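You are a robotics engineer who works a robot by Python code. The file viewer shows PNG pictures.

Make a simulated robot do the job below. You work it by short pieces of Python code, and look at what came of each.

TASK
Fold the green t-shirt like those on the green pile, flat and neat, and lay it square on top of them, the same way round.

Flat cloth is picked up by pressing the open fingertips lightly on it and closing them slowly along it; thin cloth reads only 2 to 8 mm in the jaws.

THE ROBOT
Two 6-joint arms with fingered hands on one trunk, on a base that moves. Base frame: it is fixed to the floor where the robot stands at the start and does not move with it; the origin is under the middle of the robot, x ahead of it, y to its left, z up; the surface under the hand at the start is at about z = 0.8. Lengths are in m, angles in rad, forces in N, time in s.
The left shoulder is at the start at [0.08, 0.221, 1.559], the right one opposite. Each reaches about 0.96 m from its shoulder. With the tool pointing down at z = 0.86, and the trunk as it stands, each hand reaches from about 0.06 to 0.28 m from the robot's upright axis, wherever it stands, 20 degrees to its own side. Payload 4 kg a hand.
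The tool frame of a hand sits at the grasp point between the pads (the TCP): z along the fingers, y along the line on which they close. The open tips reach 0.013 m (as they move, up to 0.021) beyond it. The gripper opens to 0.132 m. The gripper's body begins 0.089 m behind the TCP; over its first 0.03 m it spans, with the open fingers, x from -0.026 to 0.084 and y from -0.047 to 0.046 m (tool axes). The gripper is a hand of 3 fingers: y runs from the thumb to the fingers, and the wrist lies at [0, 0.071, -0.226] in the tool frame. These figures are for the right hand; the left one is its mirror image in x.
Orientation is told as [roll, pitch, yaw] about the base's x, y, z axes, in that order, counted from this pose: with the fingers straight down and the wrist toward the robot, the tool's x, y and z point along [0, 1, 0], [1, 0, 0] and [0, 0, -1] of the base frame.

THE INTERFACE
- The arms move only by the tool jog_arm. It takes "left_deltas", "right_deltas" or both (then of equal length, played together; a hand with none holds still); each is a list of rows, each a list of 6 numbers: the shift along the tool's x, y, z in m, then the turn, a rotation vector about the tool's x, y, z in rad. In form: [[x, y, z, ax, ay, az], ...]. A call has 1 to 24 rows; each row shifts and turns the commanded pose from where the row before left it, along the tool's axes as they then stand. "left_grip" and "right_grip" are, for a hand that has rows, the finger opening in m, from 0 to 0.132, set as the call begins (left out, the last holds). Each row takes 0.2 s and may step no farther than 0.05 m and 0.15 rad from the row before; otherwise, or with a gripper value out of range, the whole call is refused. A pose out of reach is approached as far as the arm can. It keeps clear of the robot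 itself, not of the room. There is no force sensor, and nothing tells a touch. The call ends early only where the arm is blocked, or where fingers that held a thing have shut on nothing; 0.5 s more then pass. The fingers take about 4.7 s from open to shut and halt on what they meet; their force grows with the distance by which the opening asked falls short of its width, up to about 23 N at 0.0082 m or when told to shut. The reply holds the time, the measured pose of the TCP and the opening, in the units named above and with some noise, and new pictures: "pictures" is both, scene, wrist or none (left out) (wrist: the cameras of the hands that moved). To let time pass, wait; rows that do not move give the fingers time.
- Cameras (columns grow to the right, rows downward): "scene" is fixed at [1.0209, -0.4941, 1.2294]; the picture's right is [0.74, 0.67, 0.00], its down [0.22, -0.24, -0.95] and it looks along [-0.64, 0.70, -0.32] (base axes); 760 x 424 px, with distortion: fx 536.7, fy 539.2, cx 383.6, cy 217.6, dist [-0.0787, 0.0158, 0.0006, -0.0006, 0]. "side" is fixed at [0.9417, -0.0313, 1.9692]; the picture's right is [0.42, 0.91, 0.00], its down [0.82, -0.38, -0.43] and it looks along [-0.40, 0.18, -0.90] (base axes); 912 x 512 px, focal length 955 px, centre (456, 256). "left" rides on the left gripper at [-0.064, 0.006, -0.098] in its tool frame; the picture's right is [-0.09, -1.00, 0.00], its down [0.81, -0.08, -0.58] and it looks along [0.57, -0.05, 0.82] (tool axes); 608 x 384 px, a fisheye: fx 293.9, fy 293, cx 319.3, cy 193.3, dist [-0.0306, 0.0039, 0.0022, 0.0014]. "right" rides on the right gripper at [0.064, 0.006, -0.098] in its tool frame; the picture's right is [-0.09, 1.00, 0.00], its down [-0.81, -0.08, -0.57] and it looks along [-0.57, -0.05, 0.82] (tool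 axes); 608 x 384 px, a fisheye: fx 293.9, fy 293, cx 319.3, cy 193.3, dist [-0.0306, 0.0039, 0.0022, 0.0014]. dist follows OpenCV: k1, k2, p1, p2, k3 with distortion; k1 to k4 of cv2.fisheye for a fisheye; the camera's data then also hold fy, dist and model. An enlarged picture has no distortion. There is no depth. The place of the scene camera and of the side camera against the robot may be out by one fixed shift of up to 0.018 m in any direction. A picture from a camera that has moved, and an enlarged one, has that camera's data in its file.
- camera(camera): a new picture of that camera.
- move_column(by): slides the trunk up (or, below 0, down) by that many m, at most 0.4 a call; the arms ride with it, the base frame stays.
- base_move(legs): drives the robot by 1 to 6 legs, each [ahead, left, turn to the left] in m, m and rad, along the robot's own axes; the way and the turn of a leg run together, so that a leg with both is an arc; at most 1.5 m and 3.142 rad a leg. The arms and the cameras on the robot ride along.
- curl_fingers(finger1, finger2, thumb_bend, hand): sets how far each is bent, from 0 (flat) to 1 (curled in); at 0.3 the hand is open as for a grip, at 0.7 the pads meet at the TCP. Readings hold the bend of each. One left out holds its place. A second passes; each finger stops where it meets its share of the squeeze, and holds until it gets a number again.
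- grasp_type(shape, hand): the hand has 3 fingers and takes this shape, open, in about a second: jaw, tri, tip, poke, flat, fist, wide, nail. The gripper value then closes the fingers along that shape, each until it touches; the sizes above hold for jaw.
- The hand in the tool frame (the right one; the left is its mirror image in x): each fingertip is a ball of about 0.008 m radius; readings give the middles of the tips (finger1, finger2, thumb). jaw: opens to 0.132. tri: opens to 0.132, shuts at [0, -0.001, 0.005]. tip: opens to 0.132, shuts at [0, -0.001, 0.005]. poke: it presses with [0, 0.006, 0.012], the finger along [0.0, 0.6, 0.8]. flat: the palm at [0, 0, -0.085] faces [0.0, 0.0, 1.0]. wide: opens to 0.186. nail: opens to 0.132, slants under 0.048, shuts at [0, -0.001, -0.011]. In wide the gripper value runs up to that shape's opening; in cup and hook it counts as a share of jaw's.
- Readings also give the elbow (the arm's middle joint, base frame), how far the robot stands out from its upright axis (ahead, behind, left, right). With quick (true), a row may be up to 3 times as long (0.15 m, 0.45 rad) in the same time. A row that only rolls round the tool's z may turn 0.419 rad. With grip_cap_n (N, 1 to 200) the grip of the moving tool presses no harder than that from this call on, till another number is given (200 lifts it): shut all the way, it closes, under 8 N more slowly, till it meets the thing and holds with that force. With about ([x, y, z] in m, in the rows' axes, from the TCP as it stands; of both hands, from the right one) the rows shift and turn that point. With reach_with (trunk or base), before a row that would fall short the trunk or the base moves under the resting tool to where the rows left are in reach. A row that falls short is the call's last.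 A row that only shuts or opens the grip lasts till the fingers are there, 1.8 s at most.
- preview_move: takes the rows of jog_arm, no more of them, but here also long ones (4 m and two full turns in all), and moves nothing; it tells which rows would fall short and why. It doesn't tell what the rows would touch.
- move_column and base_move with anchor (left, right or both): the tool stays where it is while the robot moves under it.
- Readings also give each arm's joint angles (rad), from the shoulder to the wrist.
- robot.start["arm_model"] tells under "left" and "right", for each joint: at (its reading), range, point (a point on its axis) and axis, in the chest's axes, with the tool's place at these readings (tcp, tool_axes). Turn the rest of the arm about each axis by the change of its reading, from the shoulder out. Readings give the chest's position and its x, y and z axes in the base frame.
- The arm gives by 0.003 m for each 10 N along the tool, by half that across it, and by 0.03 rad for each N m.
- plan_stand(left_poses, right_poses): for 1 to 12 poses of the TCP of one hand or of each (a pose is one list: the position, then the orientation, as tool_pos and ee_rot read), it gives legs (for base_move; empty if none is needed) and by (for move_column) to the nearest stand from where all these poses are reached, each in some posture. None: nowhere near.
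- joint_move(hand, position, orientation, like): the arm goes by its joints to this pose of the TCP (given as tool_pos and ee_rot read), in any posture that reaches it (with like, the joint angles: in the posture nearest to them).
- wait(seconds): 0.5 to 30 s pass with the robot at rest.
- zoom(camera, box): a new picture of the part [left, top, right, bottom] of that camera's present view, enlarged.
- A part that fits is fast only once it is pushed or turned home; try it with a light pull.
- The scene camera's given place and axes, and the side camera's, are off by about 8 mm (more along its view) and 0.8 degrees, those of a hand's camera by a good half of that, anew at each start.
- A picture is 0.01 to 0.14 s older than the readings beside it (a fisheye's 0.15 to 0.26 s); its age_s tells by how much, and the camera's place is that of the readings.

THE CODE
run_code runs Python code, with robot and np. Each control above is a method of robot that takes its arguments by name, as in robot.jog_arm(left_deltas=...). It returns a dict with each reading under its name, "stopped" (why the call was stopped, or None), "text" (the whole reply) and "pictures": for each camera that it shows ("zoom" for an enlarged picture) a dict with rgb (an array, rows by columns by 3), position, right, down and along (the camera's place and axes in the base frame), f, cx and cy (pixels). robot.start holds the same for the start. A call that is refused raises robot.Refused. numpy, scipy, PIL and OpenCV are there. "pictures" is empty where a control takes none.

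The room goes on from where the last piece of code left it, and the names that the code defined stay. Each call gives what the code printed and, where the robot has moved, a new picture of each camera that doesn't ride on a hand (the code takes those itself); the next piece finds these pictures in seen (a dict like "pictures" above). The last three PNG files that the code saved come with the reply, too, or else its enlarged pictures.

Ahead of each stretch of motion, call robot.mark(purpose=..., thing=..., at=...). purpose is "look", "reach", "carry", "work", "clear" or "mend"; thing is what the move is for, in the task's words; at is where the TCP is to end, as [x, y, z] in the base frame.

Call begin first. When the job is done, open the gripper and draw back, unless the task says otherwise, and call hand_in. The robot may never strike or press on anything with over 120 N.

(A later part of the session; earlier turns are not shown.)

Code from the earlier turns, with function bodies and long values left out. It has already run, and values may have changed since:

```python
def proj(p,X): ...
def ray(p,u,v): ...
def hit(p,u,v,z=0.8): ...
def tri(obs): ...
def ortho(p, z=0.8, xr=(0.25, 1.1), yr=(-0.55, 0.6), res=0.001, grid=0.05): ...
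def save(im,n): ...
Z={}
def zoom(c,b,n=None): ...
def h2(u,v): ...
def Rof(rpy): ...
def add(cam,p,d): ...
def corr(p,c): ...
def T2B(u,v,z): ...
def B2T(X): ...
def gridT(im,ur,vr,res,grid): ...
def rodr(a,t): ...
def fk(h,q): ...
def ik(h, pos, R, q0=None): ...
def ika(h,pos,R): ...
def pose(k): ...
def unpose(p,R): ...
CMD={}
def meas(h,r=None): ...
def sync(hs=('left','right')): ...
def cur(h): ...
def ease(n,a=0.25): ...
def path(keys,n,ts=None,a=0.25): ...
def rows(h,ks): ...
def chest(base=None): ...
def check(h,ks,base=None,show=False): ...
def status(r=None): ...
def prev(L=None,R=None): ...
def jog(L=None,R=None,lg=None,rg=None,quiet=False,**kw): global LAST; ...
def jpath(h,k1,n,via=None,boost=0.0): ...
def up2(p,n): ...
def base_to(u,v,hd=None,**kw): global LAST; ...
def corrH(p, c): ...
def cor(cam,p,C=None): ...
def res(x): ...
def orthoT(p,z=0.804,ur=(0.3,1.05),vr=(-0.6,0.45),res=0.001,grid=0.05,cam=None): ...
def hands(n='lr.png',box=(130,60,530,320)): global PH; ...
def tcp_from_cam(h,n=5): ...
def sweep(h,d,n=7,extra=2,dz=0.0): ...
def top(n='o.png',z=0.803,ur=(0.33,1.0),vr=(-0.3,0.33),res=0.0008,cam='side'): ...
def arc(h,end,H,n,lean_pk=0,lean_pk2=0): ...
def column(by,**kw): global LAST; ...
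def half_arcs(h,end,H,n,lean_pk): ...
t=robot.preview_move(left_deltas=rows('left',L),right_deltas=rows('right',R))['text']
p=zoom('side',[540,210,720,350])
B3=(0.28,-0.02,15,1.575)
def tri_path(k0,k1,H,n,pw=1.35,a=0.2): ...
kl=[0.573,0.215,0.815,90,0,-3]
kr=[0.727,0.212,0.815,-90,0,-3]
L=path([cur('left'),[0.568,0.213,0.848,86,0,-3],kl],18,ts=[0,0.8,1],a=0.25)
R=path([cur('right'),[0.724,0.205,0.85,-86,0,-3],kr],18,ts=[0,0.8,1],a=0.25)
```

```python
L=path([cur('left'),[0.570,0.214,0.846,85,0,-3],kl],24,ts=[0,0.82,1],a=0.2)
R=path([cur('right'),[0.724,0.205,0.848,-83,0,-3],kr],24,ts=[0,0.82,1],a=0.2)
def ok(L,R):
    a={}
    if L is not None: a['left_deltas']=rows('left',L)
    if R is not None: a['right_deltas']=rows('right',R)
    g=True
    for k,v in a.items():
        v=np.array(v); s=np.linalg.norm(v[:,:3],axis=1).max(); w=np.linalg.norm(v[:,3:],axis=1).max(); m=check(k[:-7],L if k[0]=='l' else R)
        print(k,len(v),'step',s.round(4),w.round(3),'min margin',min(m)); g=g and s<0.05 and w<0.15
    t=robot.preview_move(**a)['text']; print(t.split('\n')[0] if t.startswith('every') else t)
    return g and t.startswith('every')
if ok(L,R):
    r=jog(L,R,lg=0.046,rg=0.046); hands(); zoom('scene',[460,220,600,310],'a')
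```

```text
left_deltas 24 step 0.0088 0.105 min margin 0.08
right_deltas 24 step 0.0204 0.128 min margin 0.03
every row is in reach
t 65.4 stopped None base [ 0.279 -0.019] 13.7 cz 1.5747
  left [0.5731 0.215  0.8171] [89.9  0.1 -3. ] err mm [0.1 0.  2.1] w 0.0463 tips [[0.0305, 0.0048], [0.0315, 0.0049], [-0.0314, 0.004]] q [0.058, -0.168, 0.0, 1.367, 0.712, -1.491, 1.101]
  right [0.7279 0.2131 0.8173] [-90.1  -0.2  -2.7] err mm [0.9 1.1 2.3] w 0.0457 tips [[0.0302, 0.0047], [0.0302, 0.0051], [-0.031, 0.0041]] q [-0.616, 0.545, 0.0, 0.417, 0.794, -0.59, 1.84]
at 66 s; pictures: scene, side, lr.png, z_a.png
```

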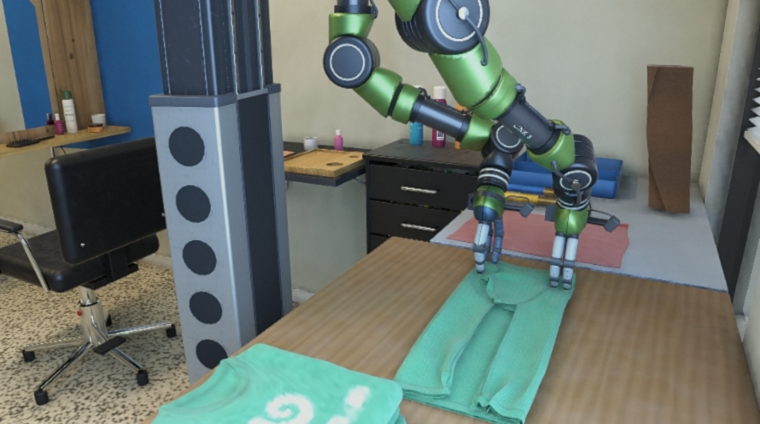

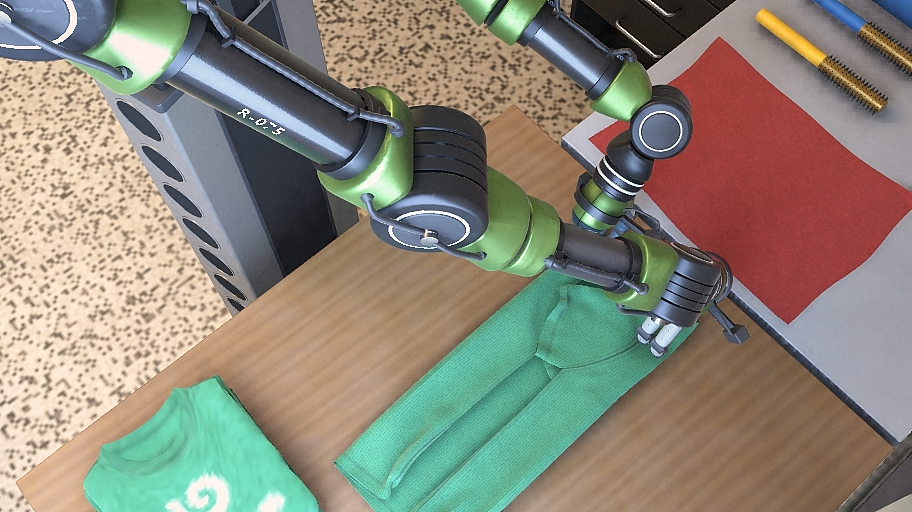

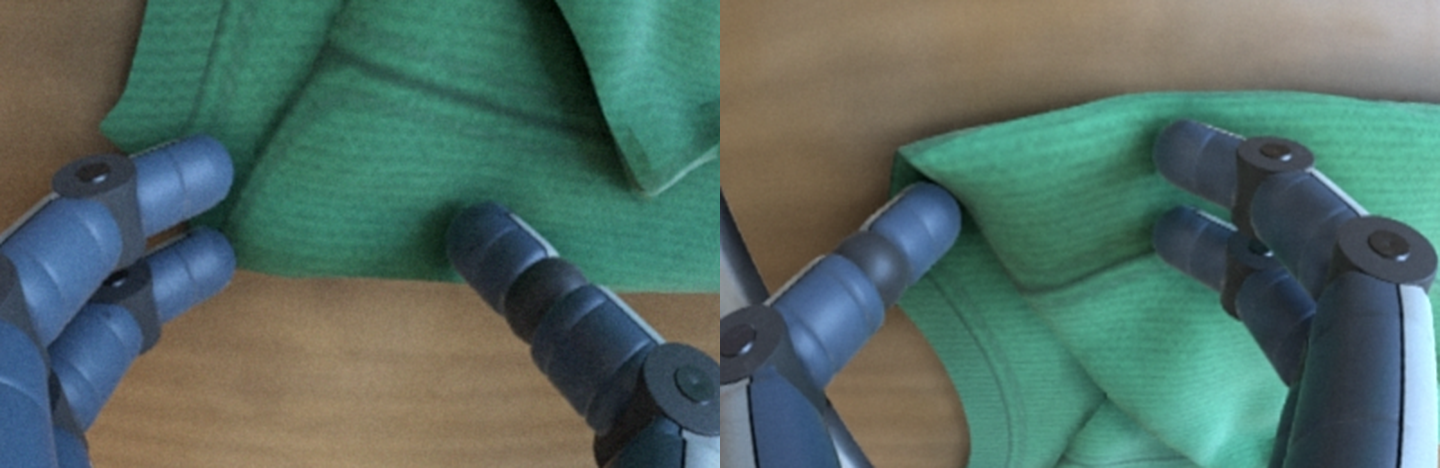

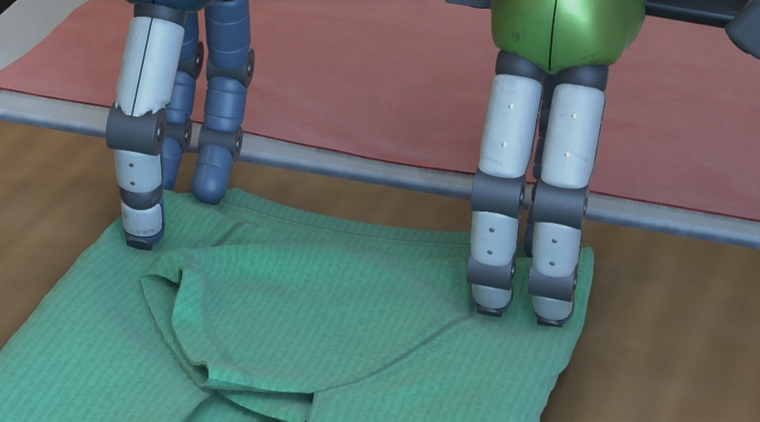

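```python
robot.mark(purpose='reach',thing='pinch both shoulder corners of the green t-shirt',at=T2B(0.727,0.191,0.816).tolist())
r=jog(sweep('left',-0.021,7,3,0.001),sweep('right',0.021,7,3,0.001),lg=0,rg=0,grip_cap_n=12)
a=zoom('left',[230,80,450,300]); b=zoom('right',[210,80,430,300]); save(np.hstack([a['rgb'],b['rgb']]),'lr.png')
zoom('scene',[460,220,600,310],'a'); top('o.png')
```

```text
t 68.2 stopped None base [ 0.279 -0.019] 13.7 cz 1.5746
  left [0.5734 0.1943 0.8179] [89.9  0.1 -3.1] err mm [0.4 0.3 1.9] w 0.0 tips [[0.008, 0.0058], [0.007, 0.0063], [-0.013, 0.0057]] q [-0.014, -0.183, 0.0, 1.384, 0.735, -1.449, 1.152]
  right [0.7277 0.192  0.8176] [-90.2  -0.   -3.2] err mm [0.7 1.  1.6] w 0.0034 tips [[0.0064, 0.0047], [0.007, 0.0061], [-0.0123, 0.0039]] q [-0.592, 0.429, 0.0, 0.623, 0.703, -0.672, 1.929]
at 70 s; pictures: scene, side, lr.png, z_a.png, o.png
```

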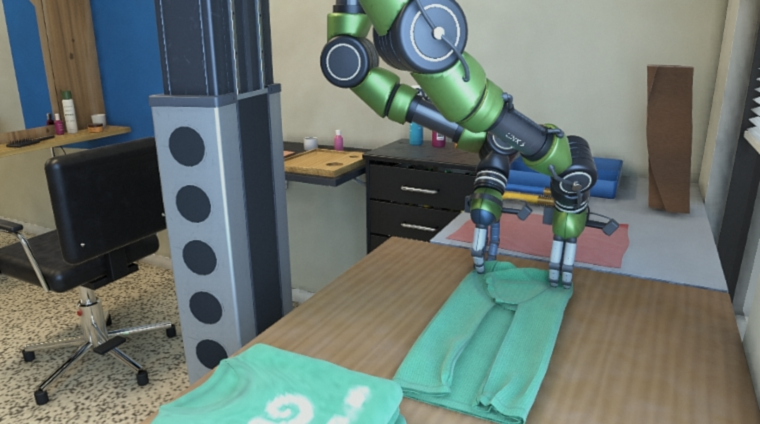

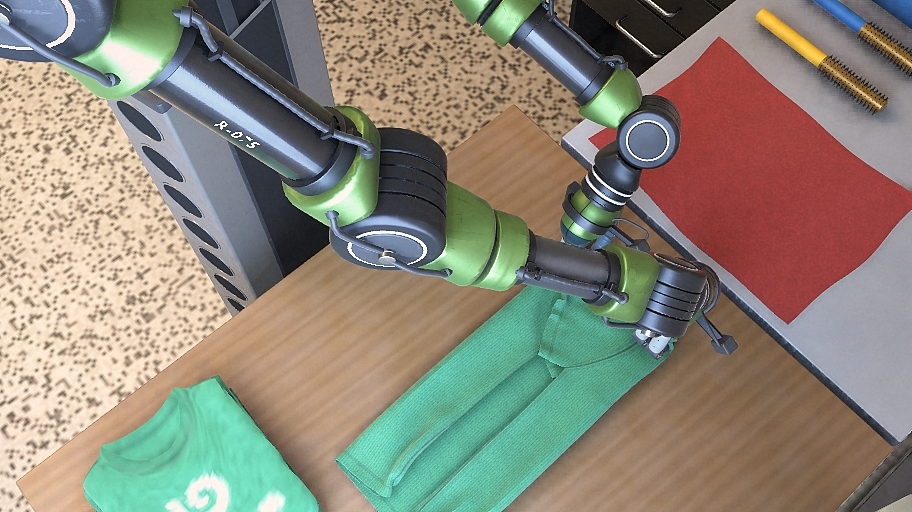

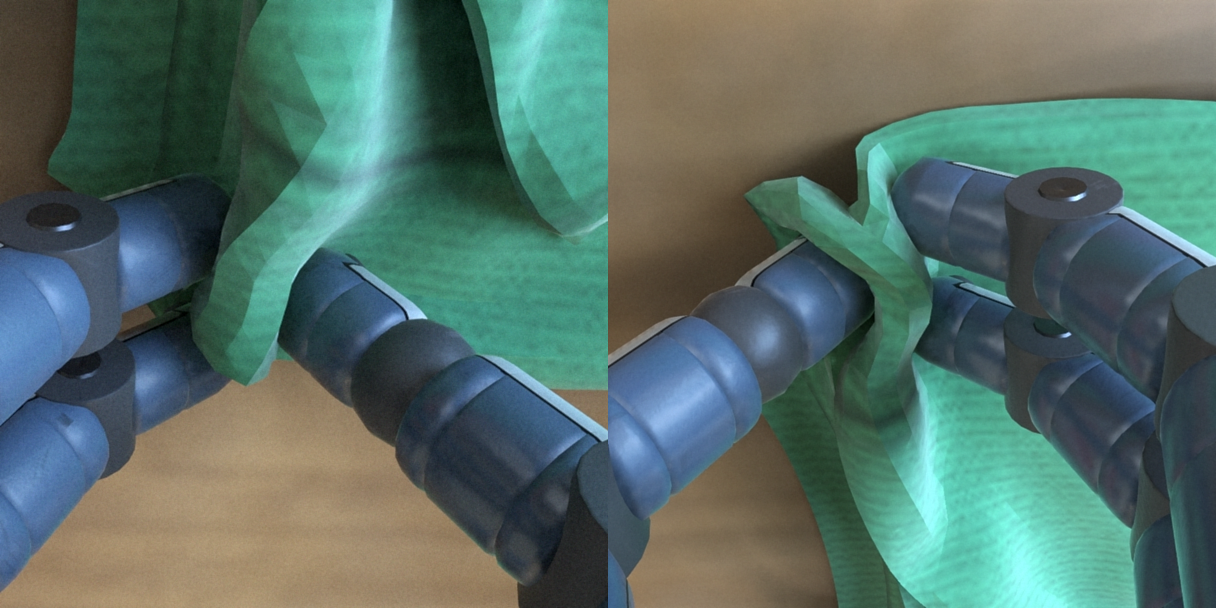

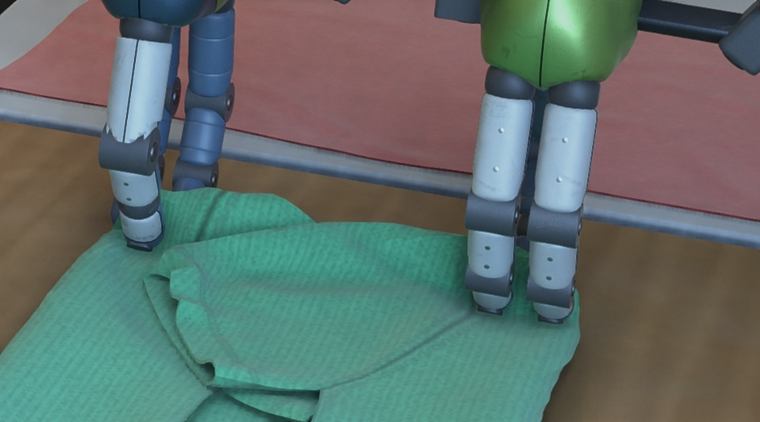

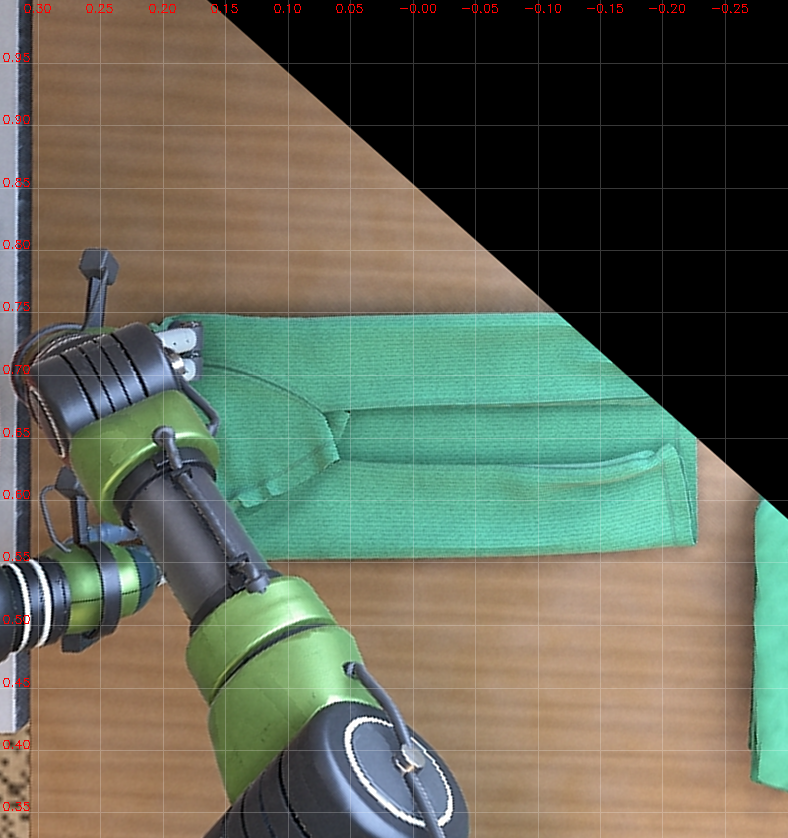

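```python
def skel(h,k,base=None):
    c,A=chest(base); p,R=pose(k); q,m=ika(h,A.T@(p-c),A.T@R)[0]
    if q is None: return None
    _,_,pts=fk(h,q); pts=[c+A@x for x in pts]; sx=-1 if h=='left' else 1
    palm=p+R@[0,0,-0.13]; camp=p+R@[sx*0.064,0.006,-0.10]
    return [(pts[1],pts[3],0.06),(pts[3],pts[5],0.045),(pts[5],pts[5],0.062),(pts[5],palm,0.042),(palm,p+R@[0,0,-0.095],0.04),(p+R@[0,0,-0.09],p,0.025),(camp,camp,0.022)]
def clear(kl,kr,base=None):
    a=skel('left',kl,base); b=skel('right',kr,base)
    if a is None or b is None: return None
    t=np.linspace(0,1,12)[:,None]; best=(9,)
    for i,(p,q,r1) in enumerate(a):
        for j,(p2,q2,r2) in enumerate(b):
            d=np.linalg.norm((p+(q-p)*t)[:,None]-(p2+(q2-p2)*t)[None],axis=2).min()-r1-r2
            if d<best[0]: best=(round(float(d),3),i,j)
    return best
L=tri_path(cur('left'),[0.574,-0.148,0.847,90,0,0],0.138,24,pw=1.45,a=0.2)
R=tri_path(cur('right'),[0.728,-0.150,0.847,-90,0,0],0.138,24,pw=1.45,a=0.2)
print(L[:,:3].round(3).T)
print([clear(a,b) for a,b in zip(L[::3],R[::3])],clear(L[-1],R[-1]))
print(clear([0.574,-0.18,0.845,90],[0.728,-0.18,0.845,-90]),clear([0.574,-0.24,0.845,90],[0.728,-0.24,0.845,-90]))
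print(ok(L,R))
```

```text
[[ 0.573  0.573  0.573  0.573  0.573  0.573  0.573  0.573  0.573  0.573  0.573  0.573  0.574  0.574  0.574  0.574  0.574  0.574  0.574  0.574  0.574
   0.574  0.574  0.574]
 [ 0.191  0.183  0.171  0.156  0.14   0.123  0.106  0.09   0.073  0.056  0.04   0.023  0.006 -0.01  -0.027 -0.044 -0.06  -0.077 -0.094 -0.11  -0.125
  -0.137 -0.145 -0.148]
 [ 0.82   0.83   0.845  0.863  0.882  0.9    0.917  0.932  0.945  0.957  0.965  0.97   0.968  0.963  0.954  0.944  0.932  0.918  0.903  0.887  0.872
   0.859  0.85   0.847]]
[(0.028, 6, 4), (0.028, 6, 4), (0.028, 6, 4), (0.028, 6, 4), (0.028, 6, 4), (0.028, 6, 4), (0.028, 6, 4), (0.028, 6, 4)] (0.028, 6, 4)
(0.028, 6, 4) (0.01, 2, 1)
left_deltas 24 step 0.0252 0.003 min margin 0.55
right_deltas 24 step 0.0251 0.003 min margin 0.18
every row is in reach
True
at 70 s; pictures: scene, side
```

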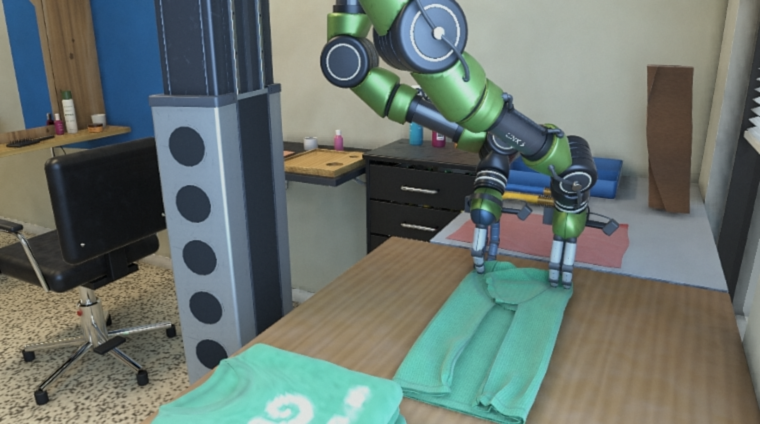

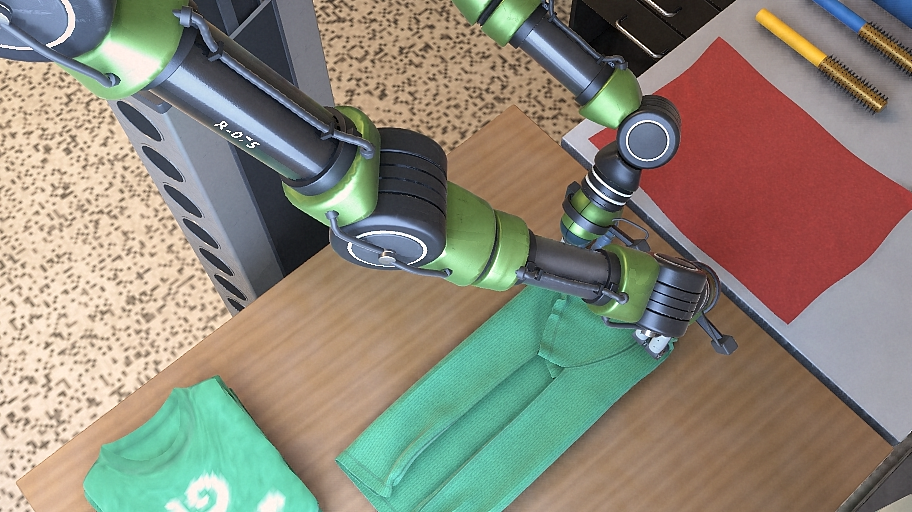

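```python
L1=tri_path(cur('left'),L[-1],0.138,24,pw=2.0,a=0.2); R1=tri_path(cur('right'),R[-1],0.138,24,pw=2.0,a=0.2)
L[:12]=L1[:12]; R[:12]=R1[:12]
if ok(L,R):
    robot.mark(purpose='work',thing='fold the collar half of the green t-shirt over onto the hem half',at=pose(R[-1])[0].tolist())
    r=jog(L,R); hands(box=(30,0,580,384)); save(np.hstack([top(None,z=0.812),top(None,z=0.812,cam='scene')]),'o.png'); zoom('scene',[370,280,600,424],'a')
```

```text
left_deltas 24 step 0.0268 0.003 min margin 0.52
right_deltas 24 step 0.0267 0.003 min margin 0.19
every row is in reach
t 75.9 stopped None base [ 0.279 -0.019] 13.7 cz 1.5746
  left [ 0.5739 -0.1483  0.8463] [90.  -0.  -0.2] err mm [-0.1 -0.3 -0.7] w 0.001 tips [[0.0081, 0.0044], [0.0053, 0.006], [-0.0122, 0.0042]] q [-1.07, 0.108, 0.0, 1.175, 0.63, -0.833, 2.072]
  right [ 0.7268 -0.1519  0.8471] [-90.   -0.   -0.3] err mm [-1.2 -1.9  0.1] w 0.0031 tips [[0.0064, 0.0047], [0.006, 0.0051], [-0.0107, 0.0045]] q [0.262, -0.117, 0.0, 1.431, 0.707, -1.386, 1.388]
at 76 s; pictures: scene, side, lr.png, o.png, z_a.png
```

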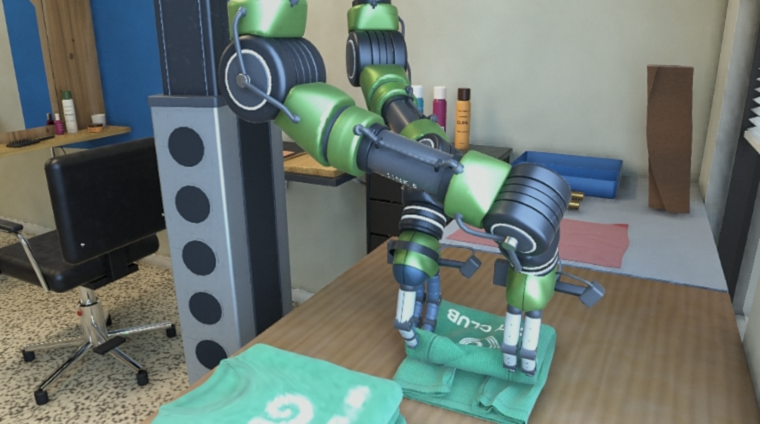

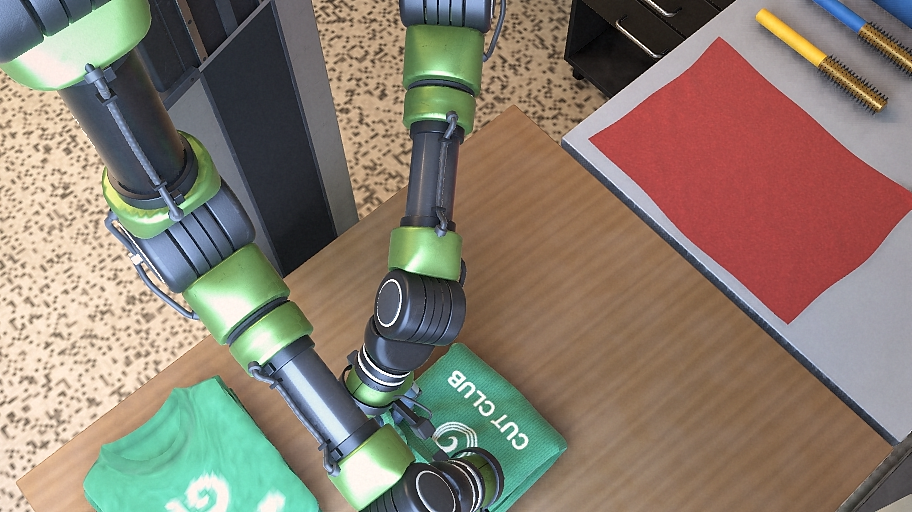

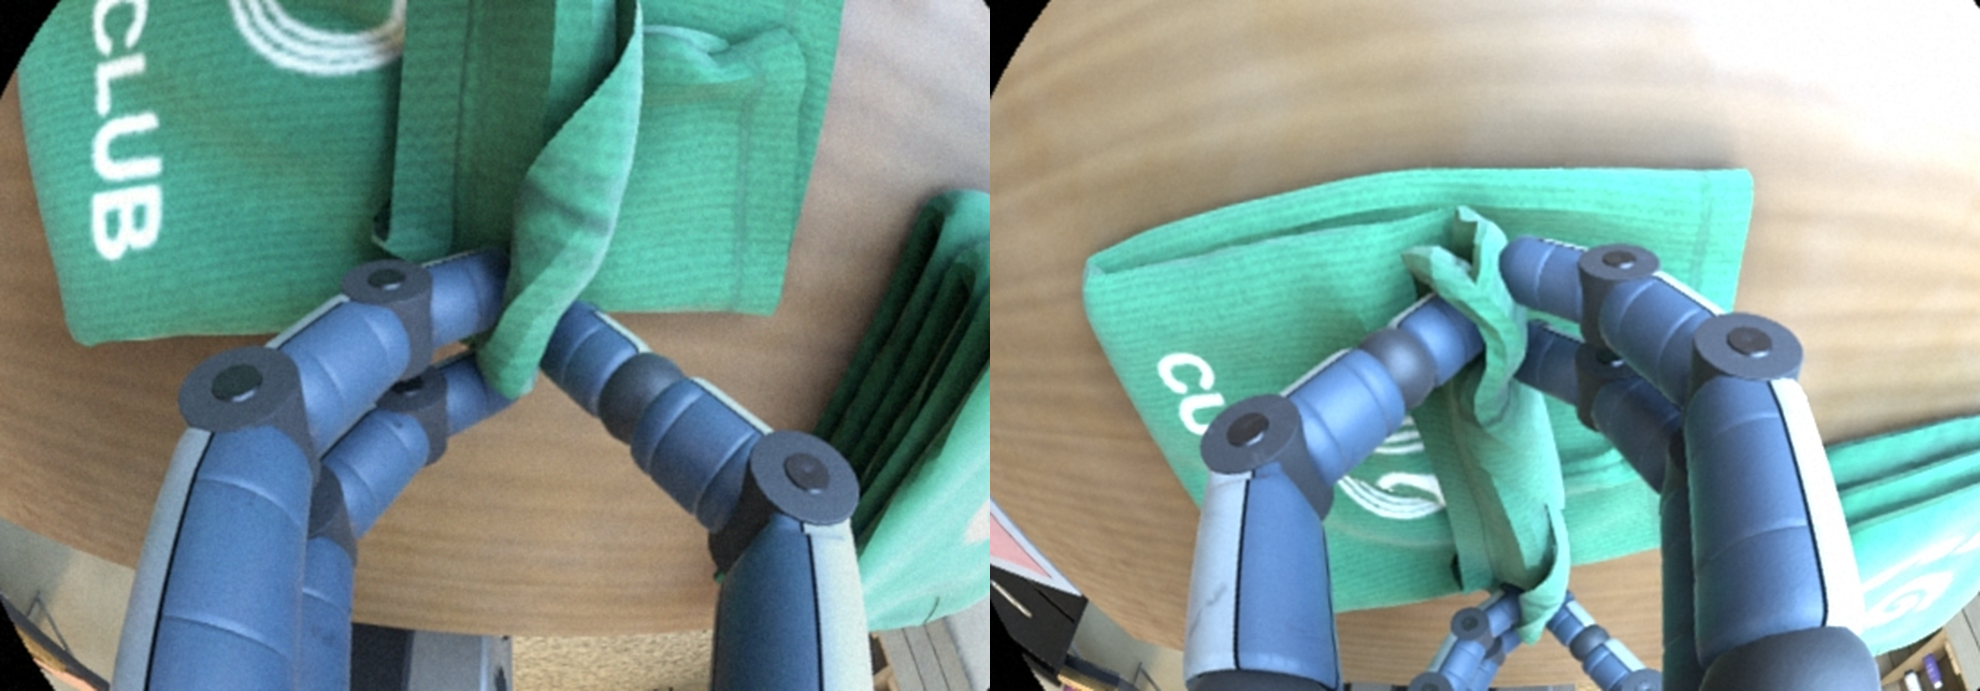

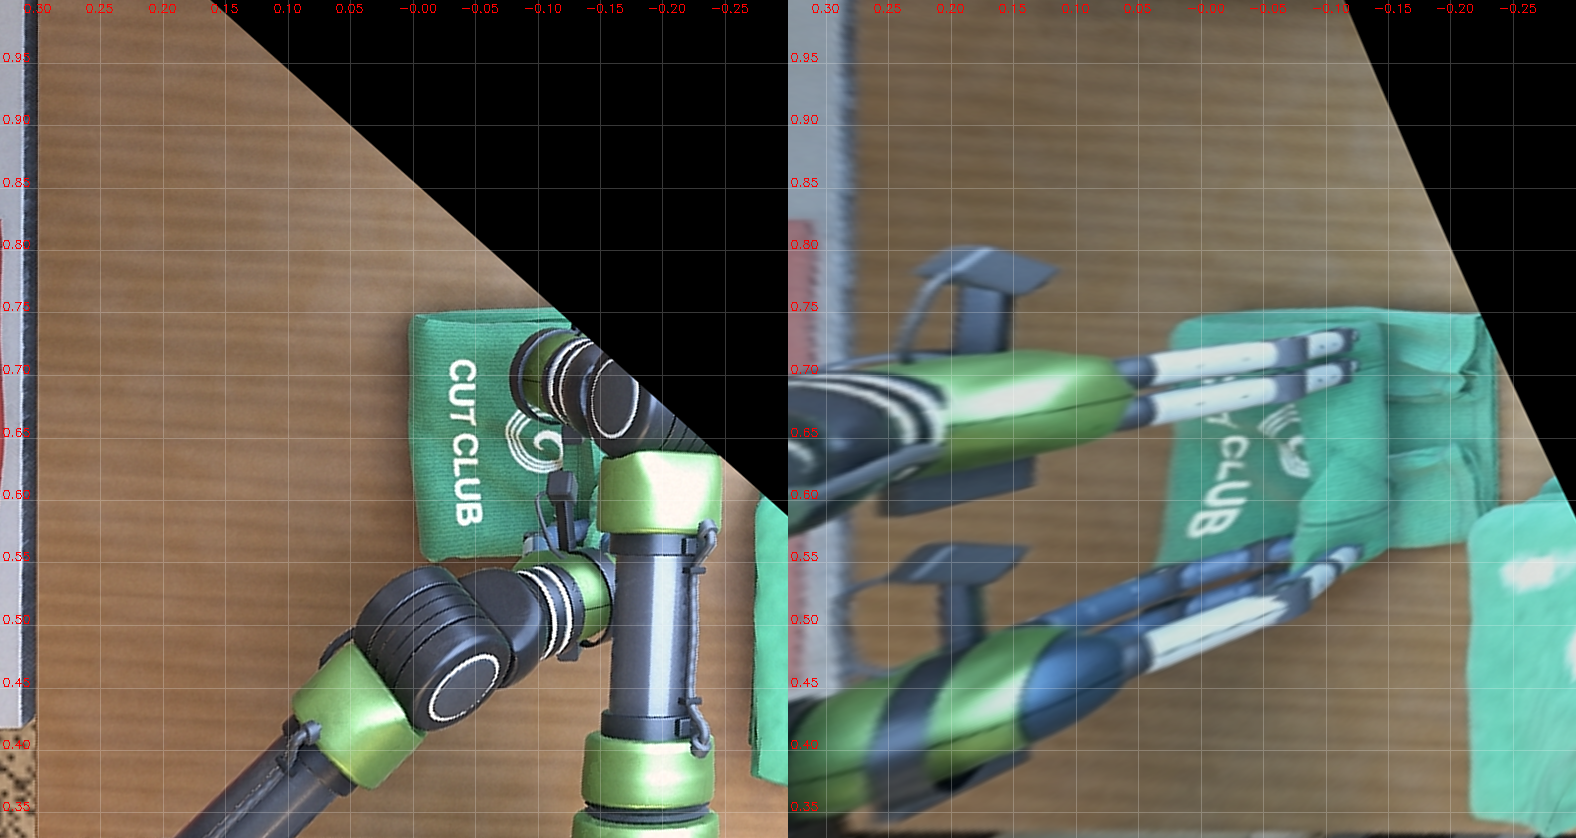

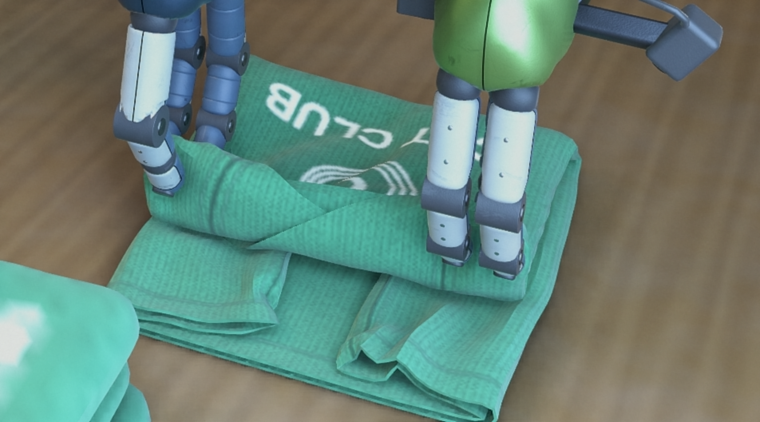

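```python
L=path([cur('left'),[0.575,-0.177,0.843,90,0,0]],9,a=0.3)
R=path([cur('right'),[0.728,-0.182,0.843,-90,0,0]],9,a=0.3)
print(clear(L[-1],R[-1]))
if ok(L,R):
    robot.mark(purpose='work',thing='let go of the shoulders of the green t-shirt and unroll the collar end',at=pose(R[-1])[0].tolist())
    r=jog(L,R,lg=0.045,rg=0.045); hands(box=(30,0,580,384)); zoom('scene',[370,280,600,424],'a')
```

```text
(0.028, 6, 4)
left_deltas 9 step 0.0041 0.0 min margin 0.67
right_deltas 9 step 0.0045 0.0 min margin 0.57
every row is in reach
t 78.7 stopped None base [ 0.279 -0.019] 13.7 cz 1.5746
  left [ 0.5741 -0.1775  0.842 ] [90.  -0.  -0.2] err mm [-0.9 -0.5 -1. ] w 0.0463 tips [[0.0311, 0.0047], [0.0305, 0.0045], [-0.0318, 0.0036]] q [-1.115, 0.182, 0.0, 1.066, 0.63, -0.778, 2.094]
  right [ 0.727  -0.1824  0.8427] [-90.   -0.   -0.3] err mm [-1.  -0.4 -0.3] w 0.0446 tips [[0.0305, 0.0047], [0.0308, 0.0066], [-0.0318, 0.0036]] q [0.358, -0.106, 0.0, 1.407, 0.695, -1.435, 1.307]
at 79 s; pictures: scene, side, lr.png, z_a.png
```

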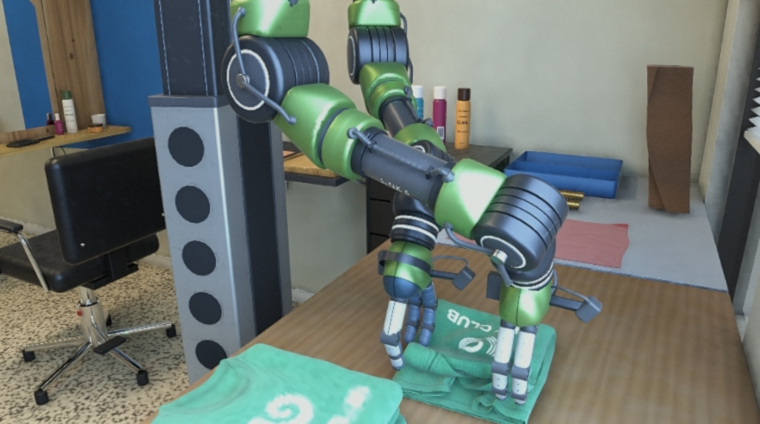

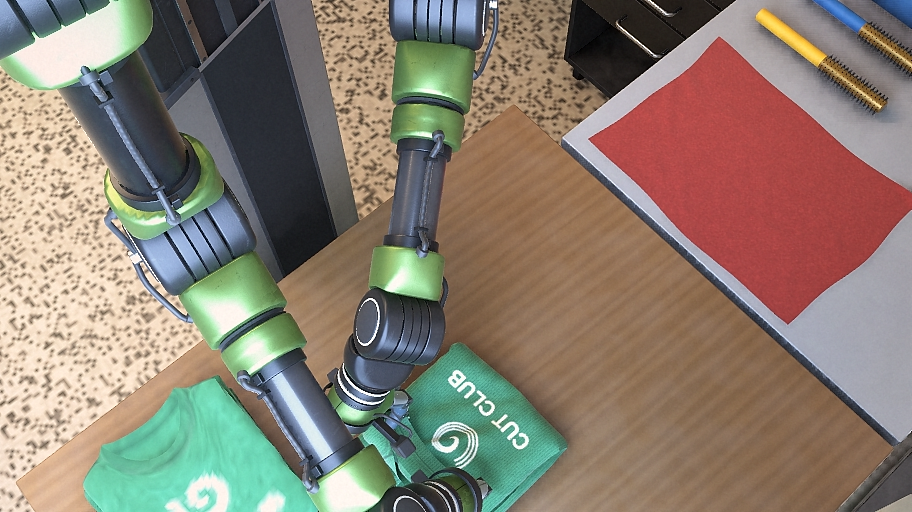

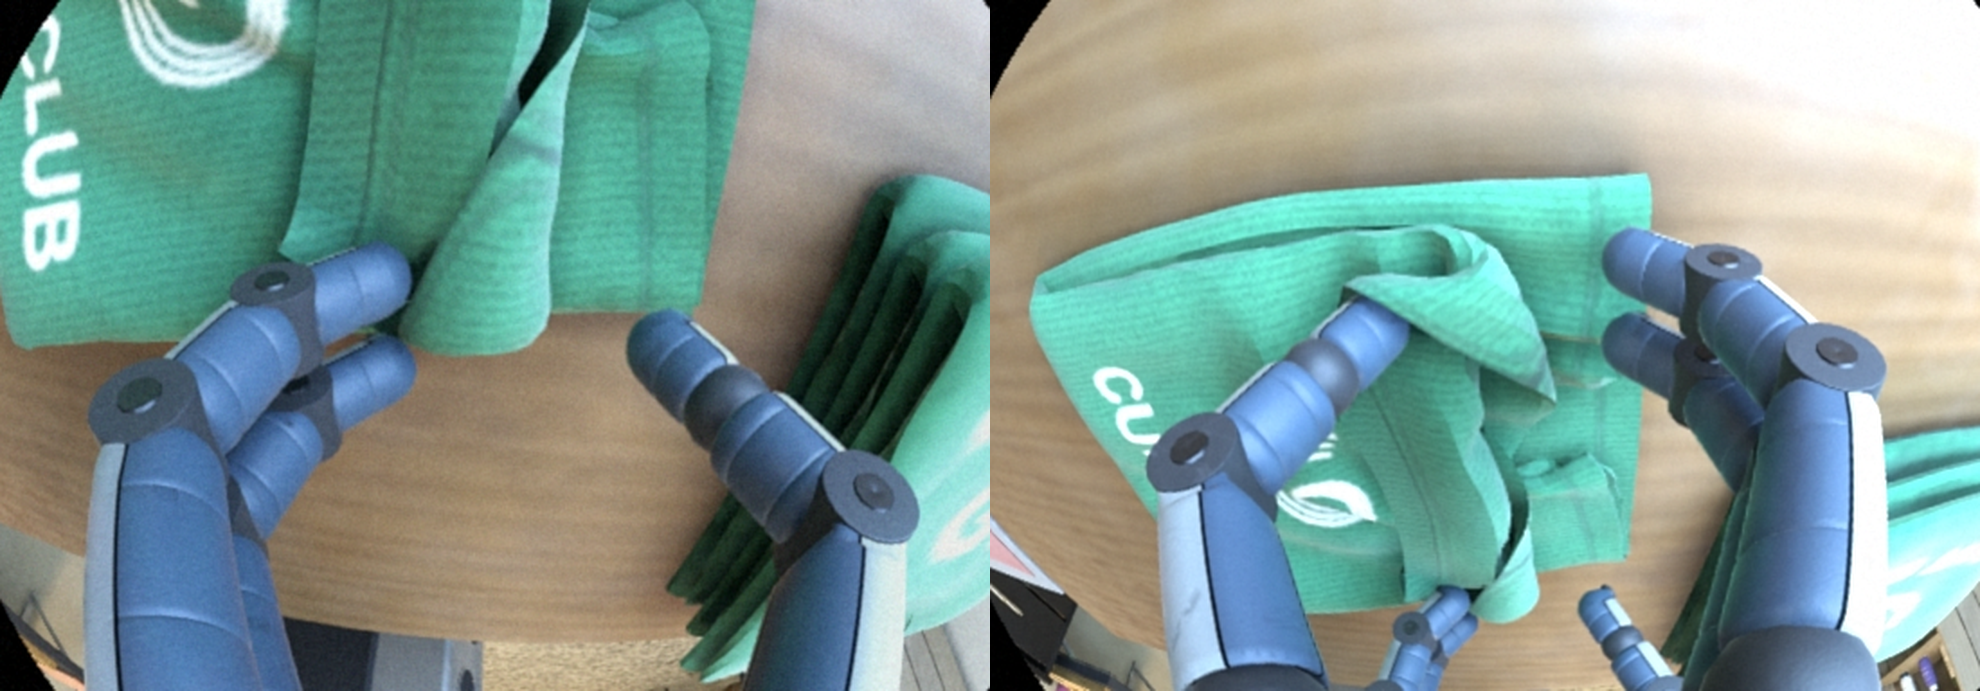

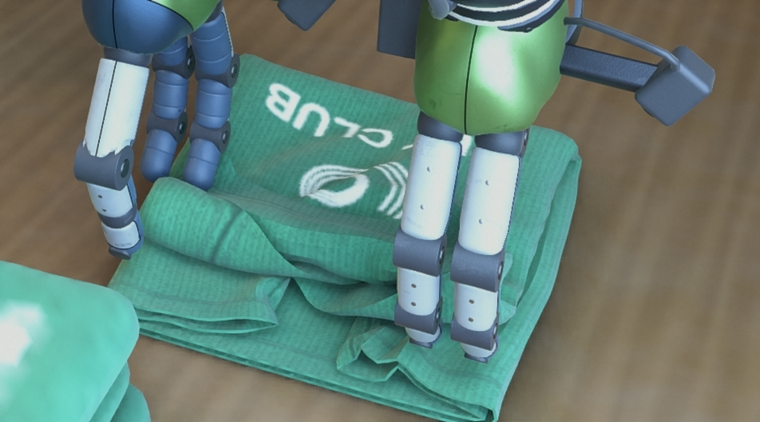

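```python
def at_tip(ks,tip):
    out=[]
    for k in ks:
        k=np.array(list(k)+[0]*(6-len(k)),float); p,R=pose(k); k[:3]=B2T(p-R@np.array(tip)); out.append(k)
    return np.array(out)
def tip_of(h,tip):
    k=cur(h); p,R=CMD[h]; k[:3]=B2T(p+R@np.array(tip)); return k
tl=(0,0.031,0.005); tr=(0,-0.032,0.004)
print(tip_of('left',tl),tip_of('right',tr))
L=at_tip(path([tip_of('left',tl),[0.576,-0.185,0.8365,90,0,-26],[0.577,-0.215,0.8355,90,0,-35],[0.577,-0.236,0.843,90,0,-35]],16,ts=[0,0.45,0.78,1],a=0.25),tl)
R=at_tip(path([tip_of('right',tr),[0.726,-0.189,0.8365,-90,0,0],[0.724,-0.219,0.8355,-90,0,0],[0.724,-0.240,0.843,-90,0,0]],16,ts=[0,0.45,0.78,1],a=0.25),tr)
print([clear(a,b) for a,b in zip(L[::3],R[::3])])
print('thumb',np.array([B2T(pose(k)[0]+pose(k)[1]@[0,-0.032,0.004]) for k in L])[:,1:].round(3).T)
if ok(L,R) and min(clear(a,b)[0] for a,b in zip(L,R))>0.012:
    robot.mark(purpose='work',thing='wipe the collar end of the green t-shirt flat',at=pose(R[-1])[0].tolist())
    r=jog(L,R); hands(box=(30,0,580,384)); zoom('scene',[370,280,600,424],'a'); top('o.png',z=0.815)
```

```text
[ 0.575 -0.146  0.838 90.    -0.     0.   ] [  0.728  -0.15    0.839 -90.     -0.      0.   ]
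[(0.028, 6, 4), (0.033, 6, 4), (0.042, 6, 4), (0.049, 6, 4), (0.05, 6, 4), (0.05, 6, 4)]
thumb [[-0.21  -0.214 -0.218 -0.224 -0.229 -0.234 -0.239 -0.245 -0.25  -0.255 -0.261 -0.268 -0.275 -0.281 -0.286 -0.287]
 [ 0.84   0.843  0.848  0.853  0.857  0.861  0.864  0.867  0.869  0.871  0.872  0.873  0.874  0.877  0.879  0.88 ]]
left_deltas 16 step 0.0073 0.084 min margin 0.34
right_deltas 16 step 0.0073 0.0 min margin 0.4
every row is in reach
t 82.3 stopped None base [ 0.279 -0.019] 13.7 cz 1.5746
  left [ 0.5762 -0.259   0.8639] [ 90.4   0.1 -34.7] err mm [-0.8 -0.5 -1. ] w 0.0462 tips [[0.0311, 0.0047], [0.0305, 0.0045], [-0.0318, 0.0036]] q [-1.058, 0.216, 0.0, 0.819, 1.768, -0.737, 1.066]
  right [ 0.7226 -0.2723  0.8468] [-90.   -0.1   0. ] err mm [-1.4 -0.3 -0.2] w 0.0446 tips [[0.0305, 0.0047], [0.0308, 0.0066], [-0.0318, 0.0036]] q [0.632, -0.061, 0.0, 1.372, 0.637, -1.609, 1.107]
at 82 s; pictures: scene, side, lr.png, z_a.png, o.png
```

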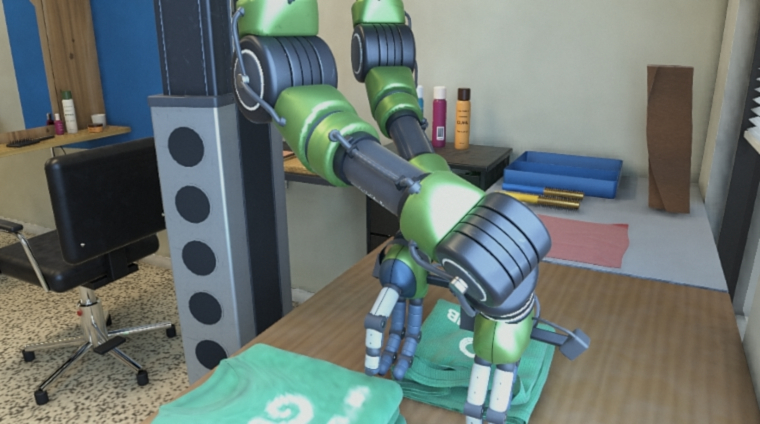

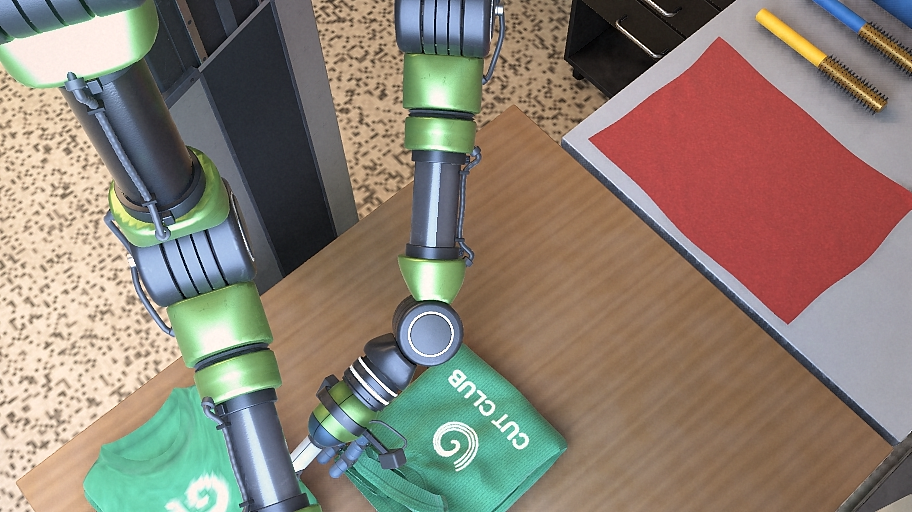

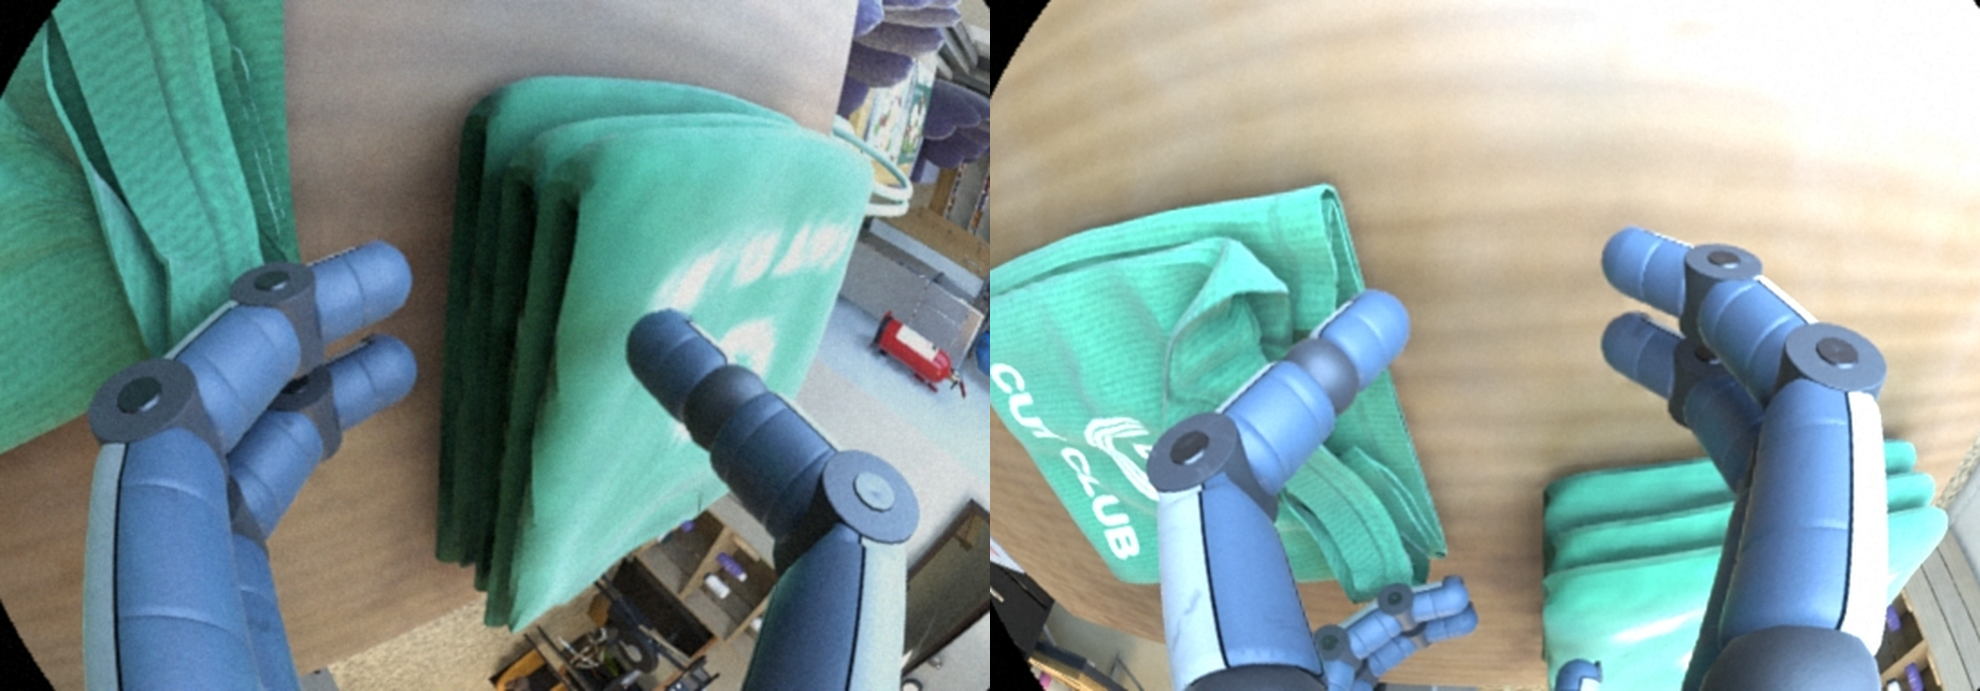

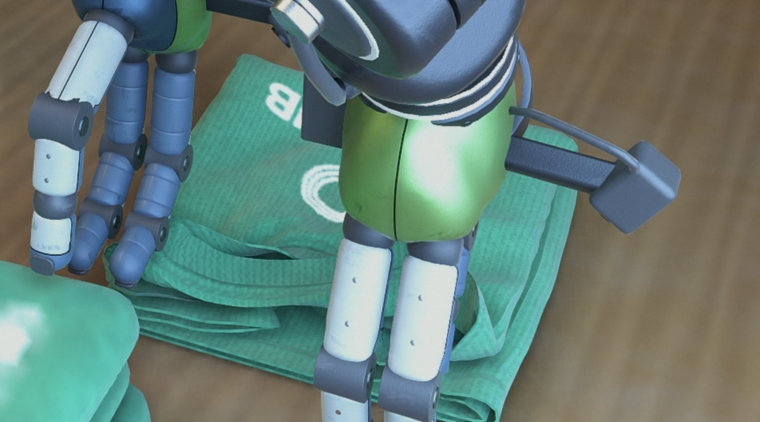

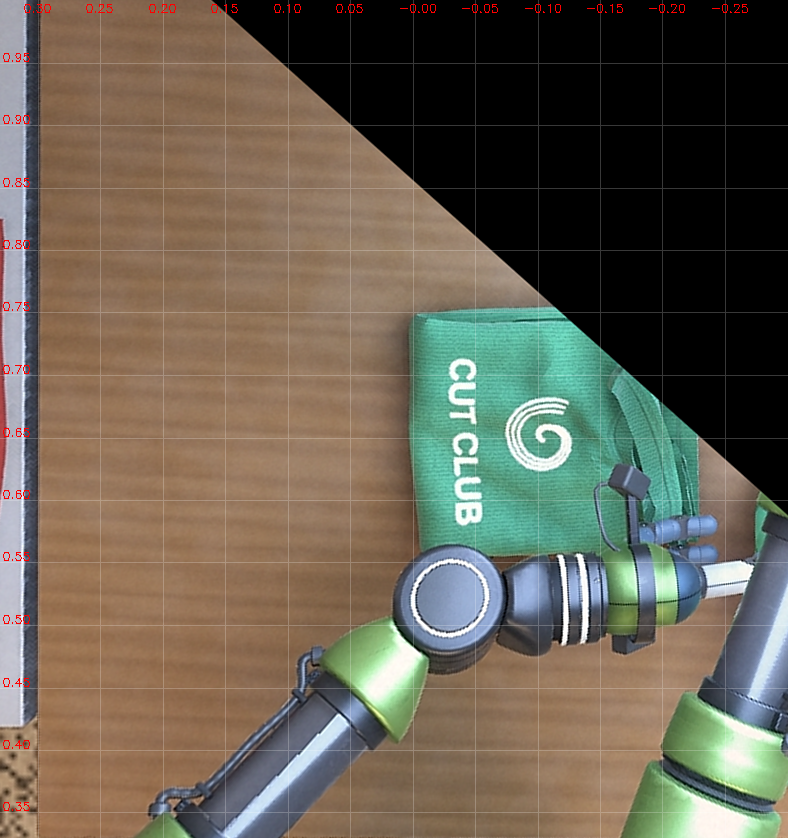

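```python
a=zoom('right',[30,80,330,384],'ra'); b=zoom('left',[0,0,260,300],'la'); save(np.hstack([a['rgb'],b['rgb']]),'lr.png')
zoom('side',[320,410,500,512],'sa'); zoom('scene',[385,335,545,424],'ca')
import os
save(np.vstack([Z['sa']['rgb'],np.pad(Z['ca']['rgb'],((0,0),(0,152),(0,0)))]),'sc.png')
save(np.hstack([orthoT(Z['ra'],cam='right',z=0.82,ur=(0.53,0.78),vr=(-0.26,-0.08),res=0.0004,grid=0.02),orthoT(Z['sa'],cam='side',z=0.82,ur=(0.53,0.78),vr=(-0.26,-0.08),res=0.0004,grid=0.02),orthoT(Z['ca'],cam='scene',z=0.82,ur=(0.53,0.78),vr=(-0.26,-0.08),res=0.0004,grid=0.02)]),'o.png')
```

```text
at 82 s; pictures: z_ca.png, sc.png, o.png
```

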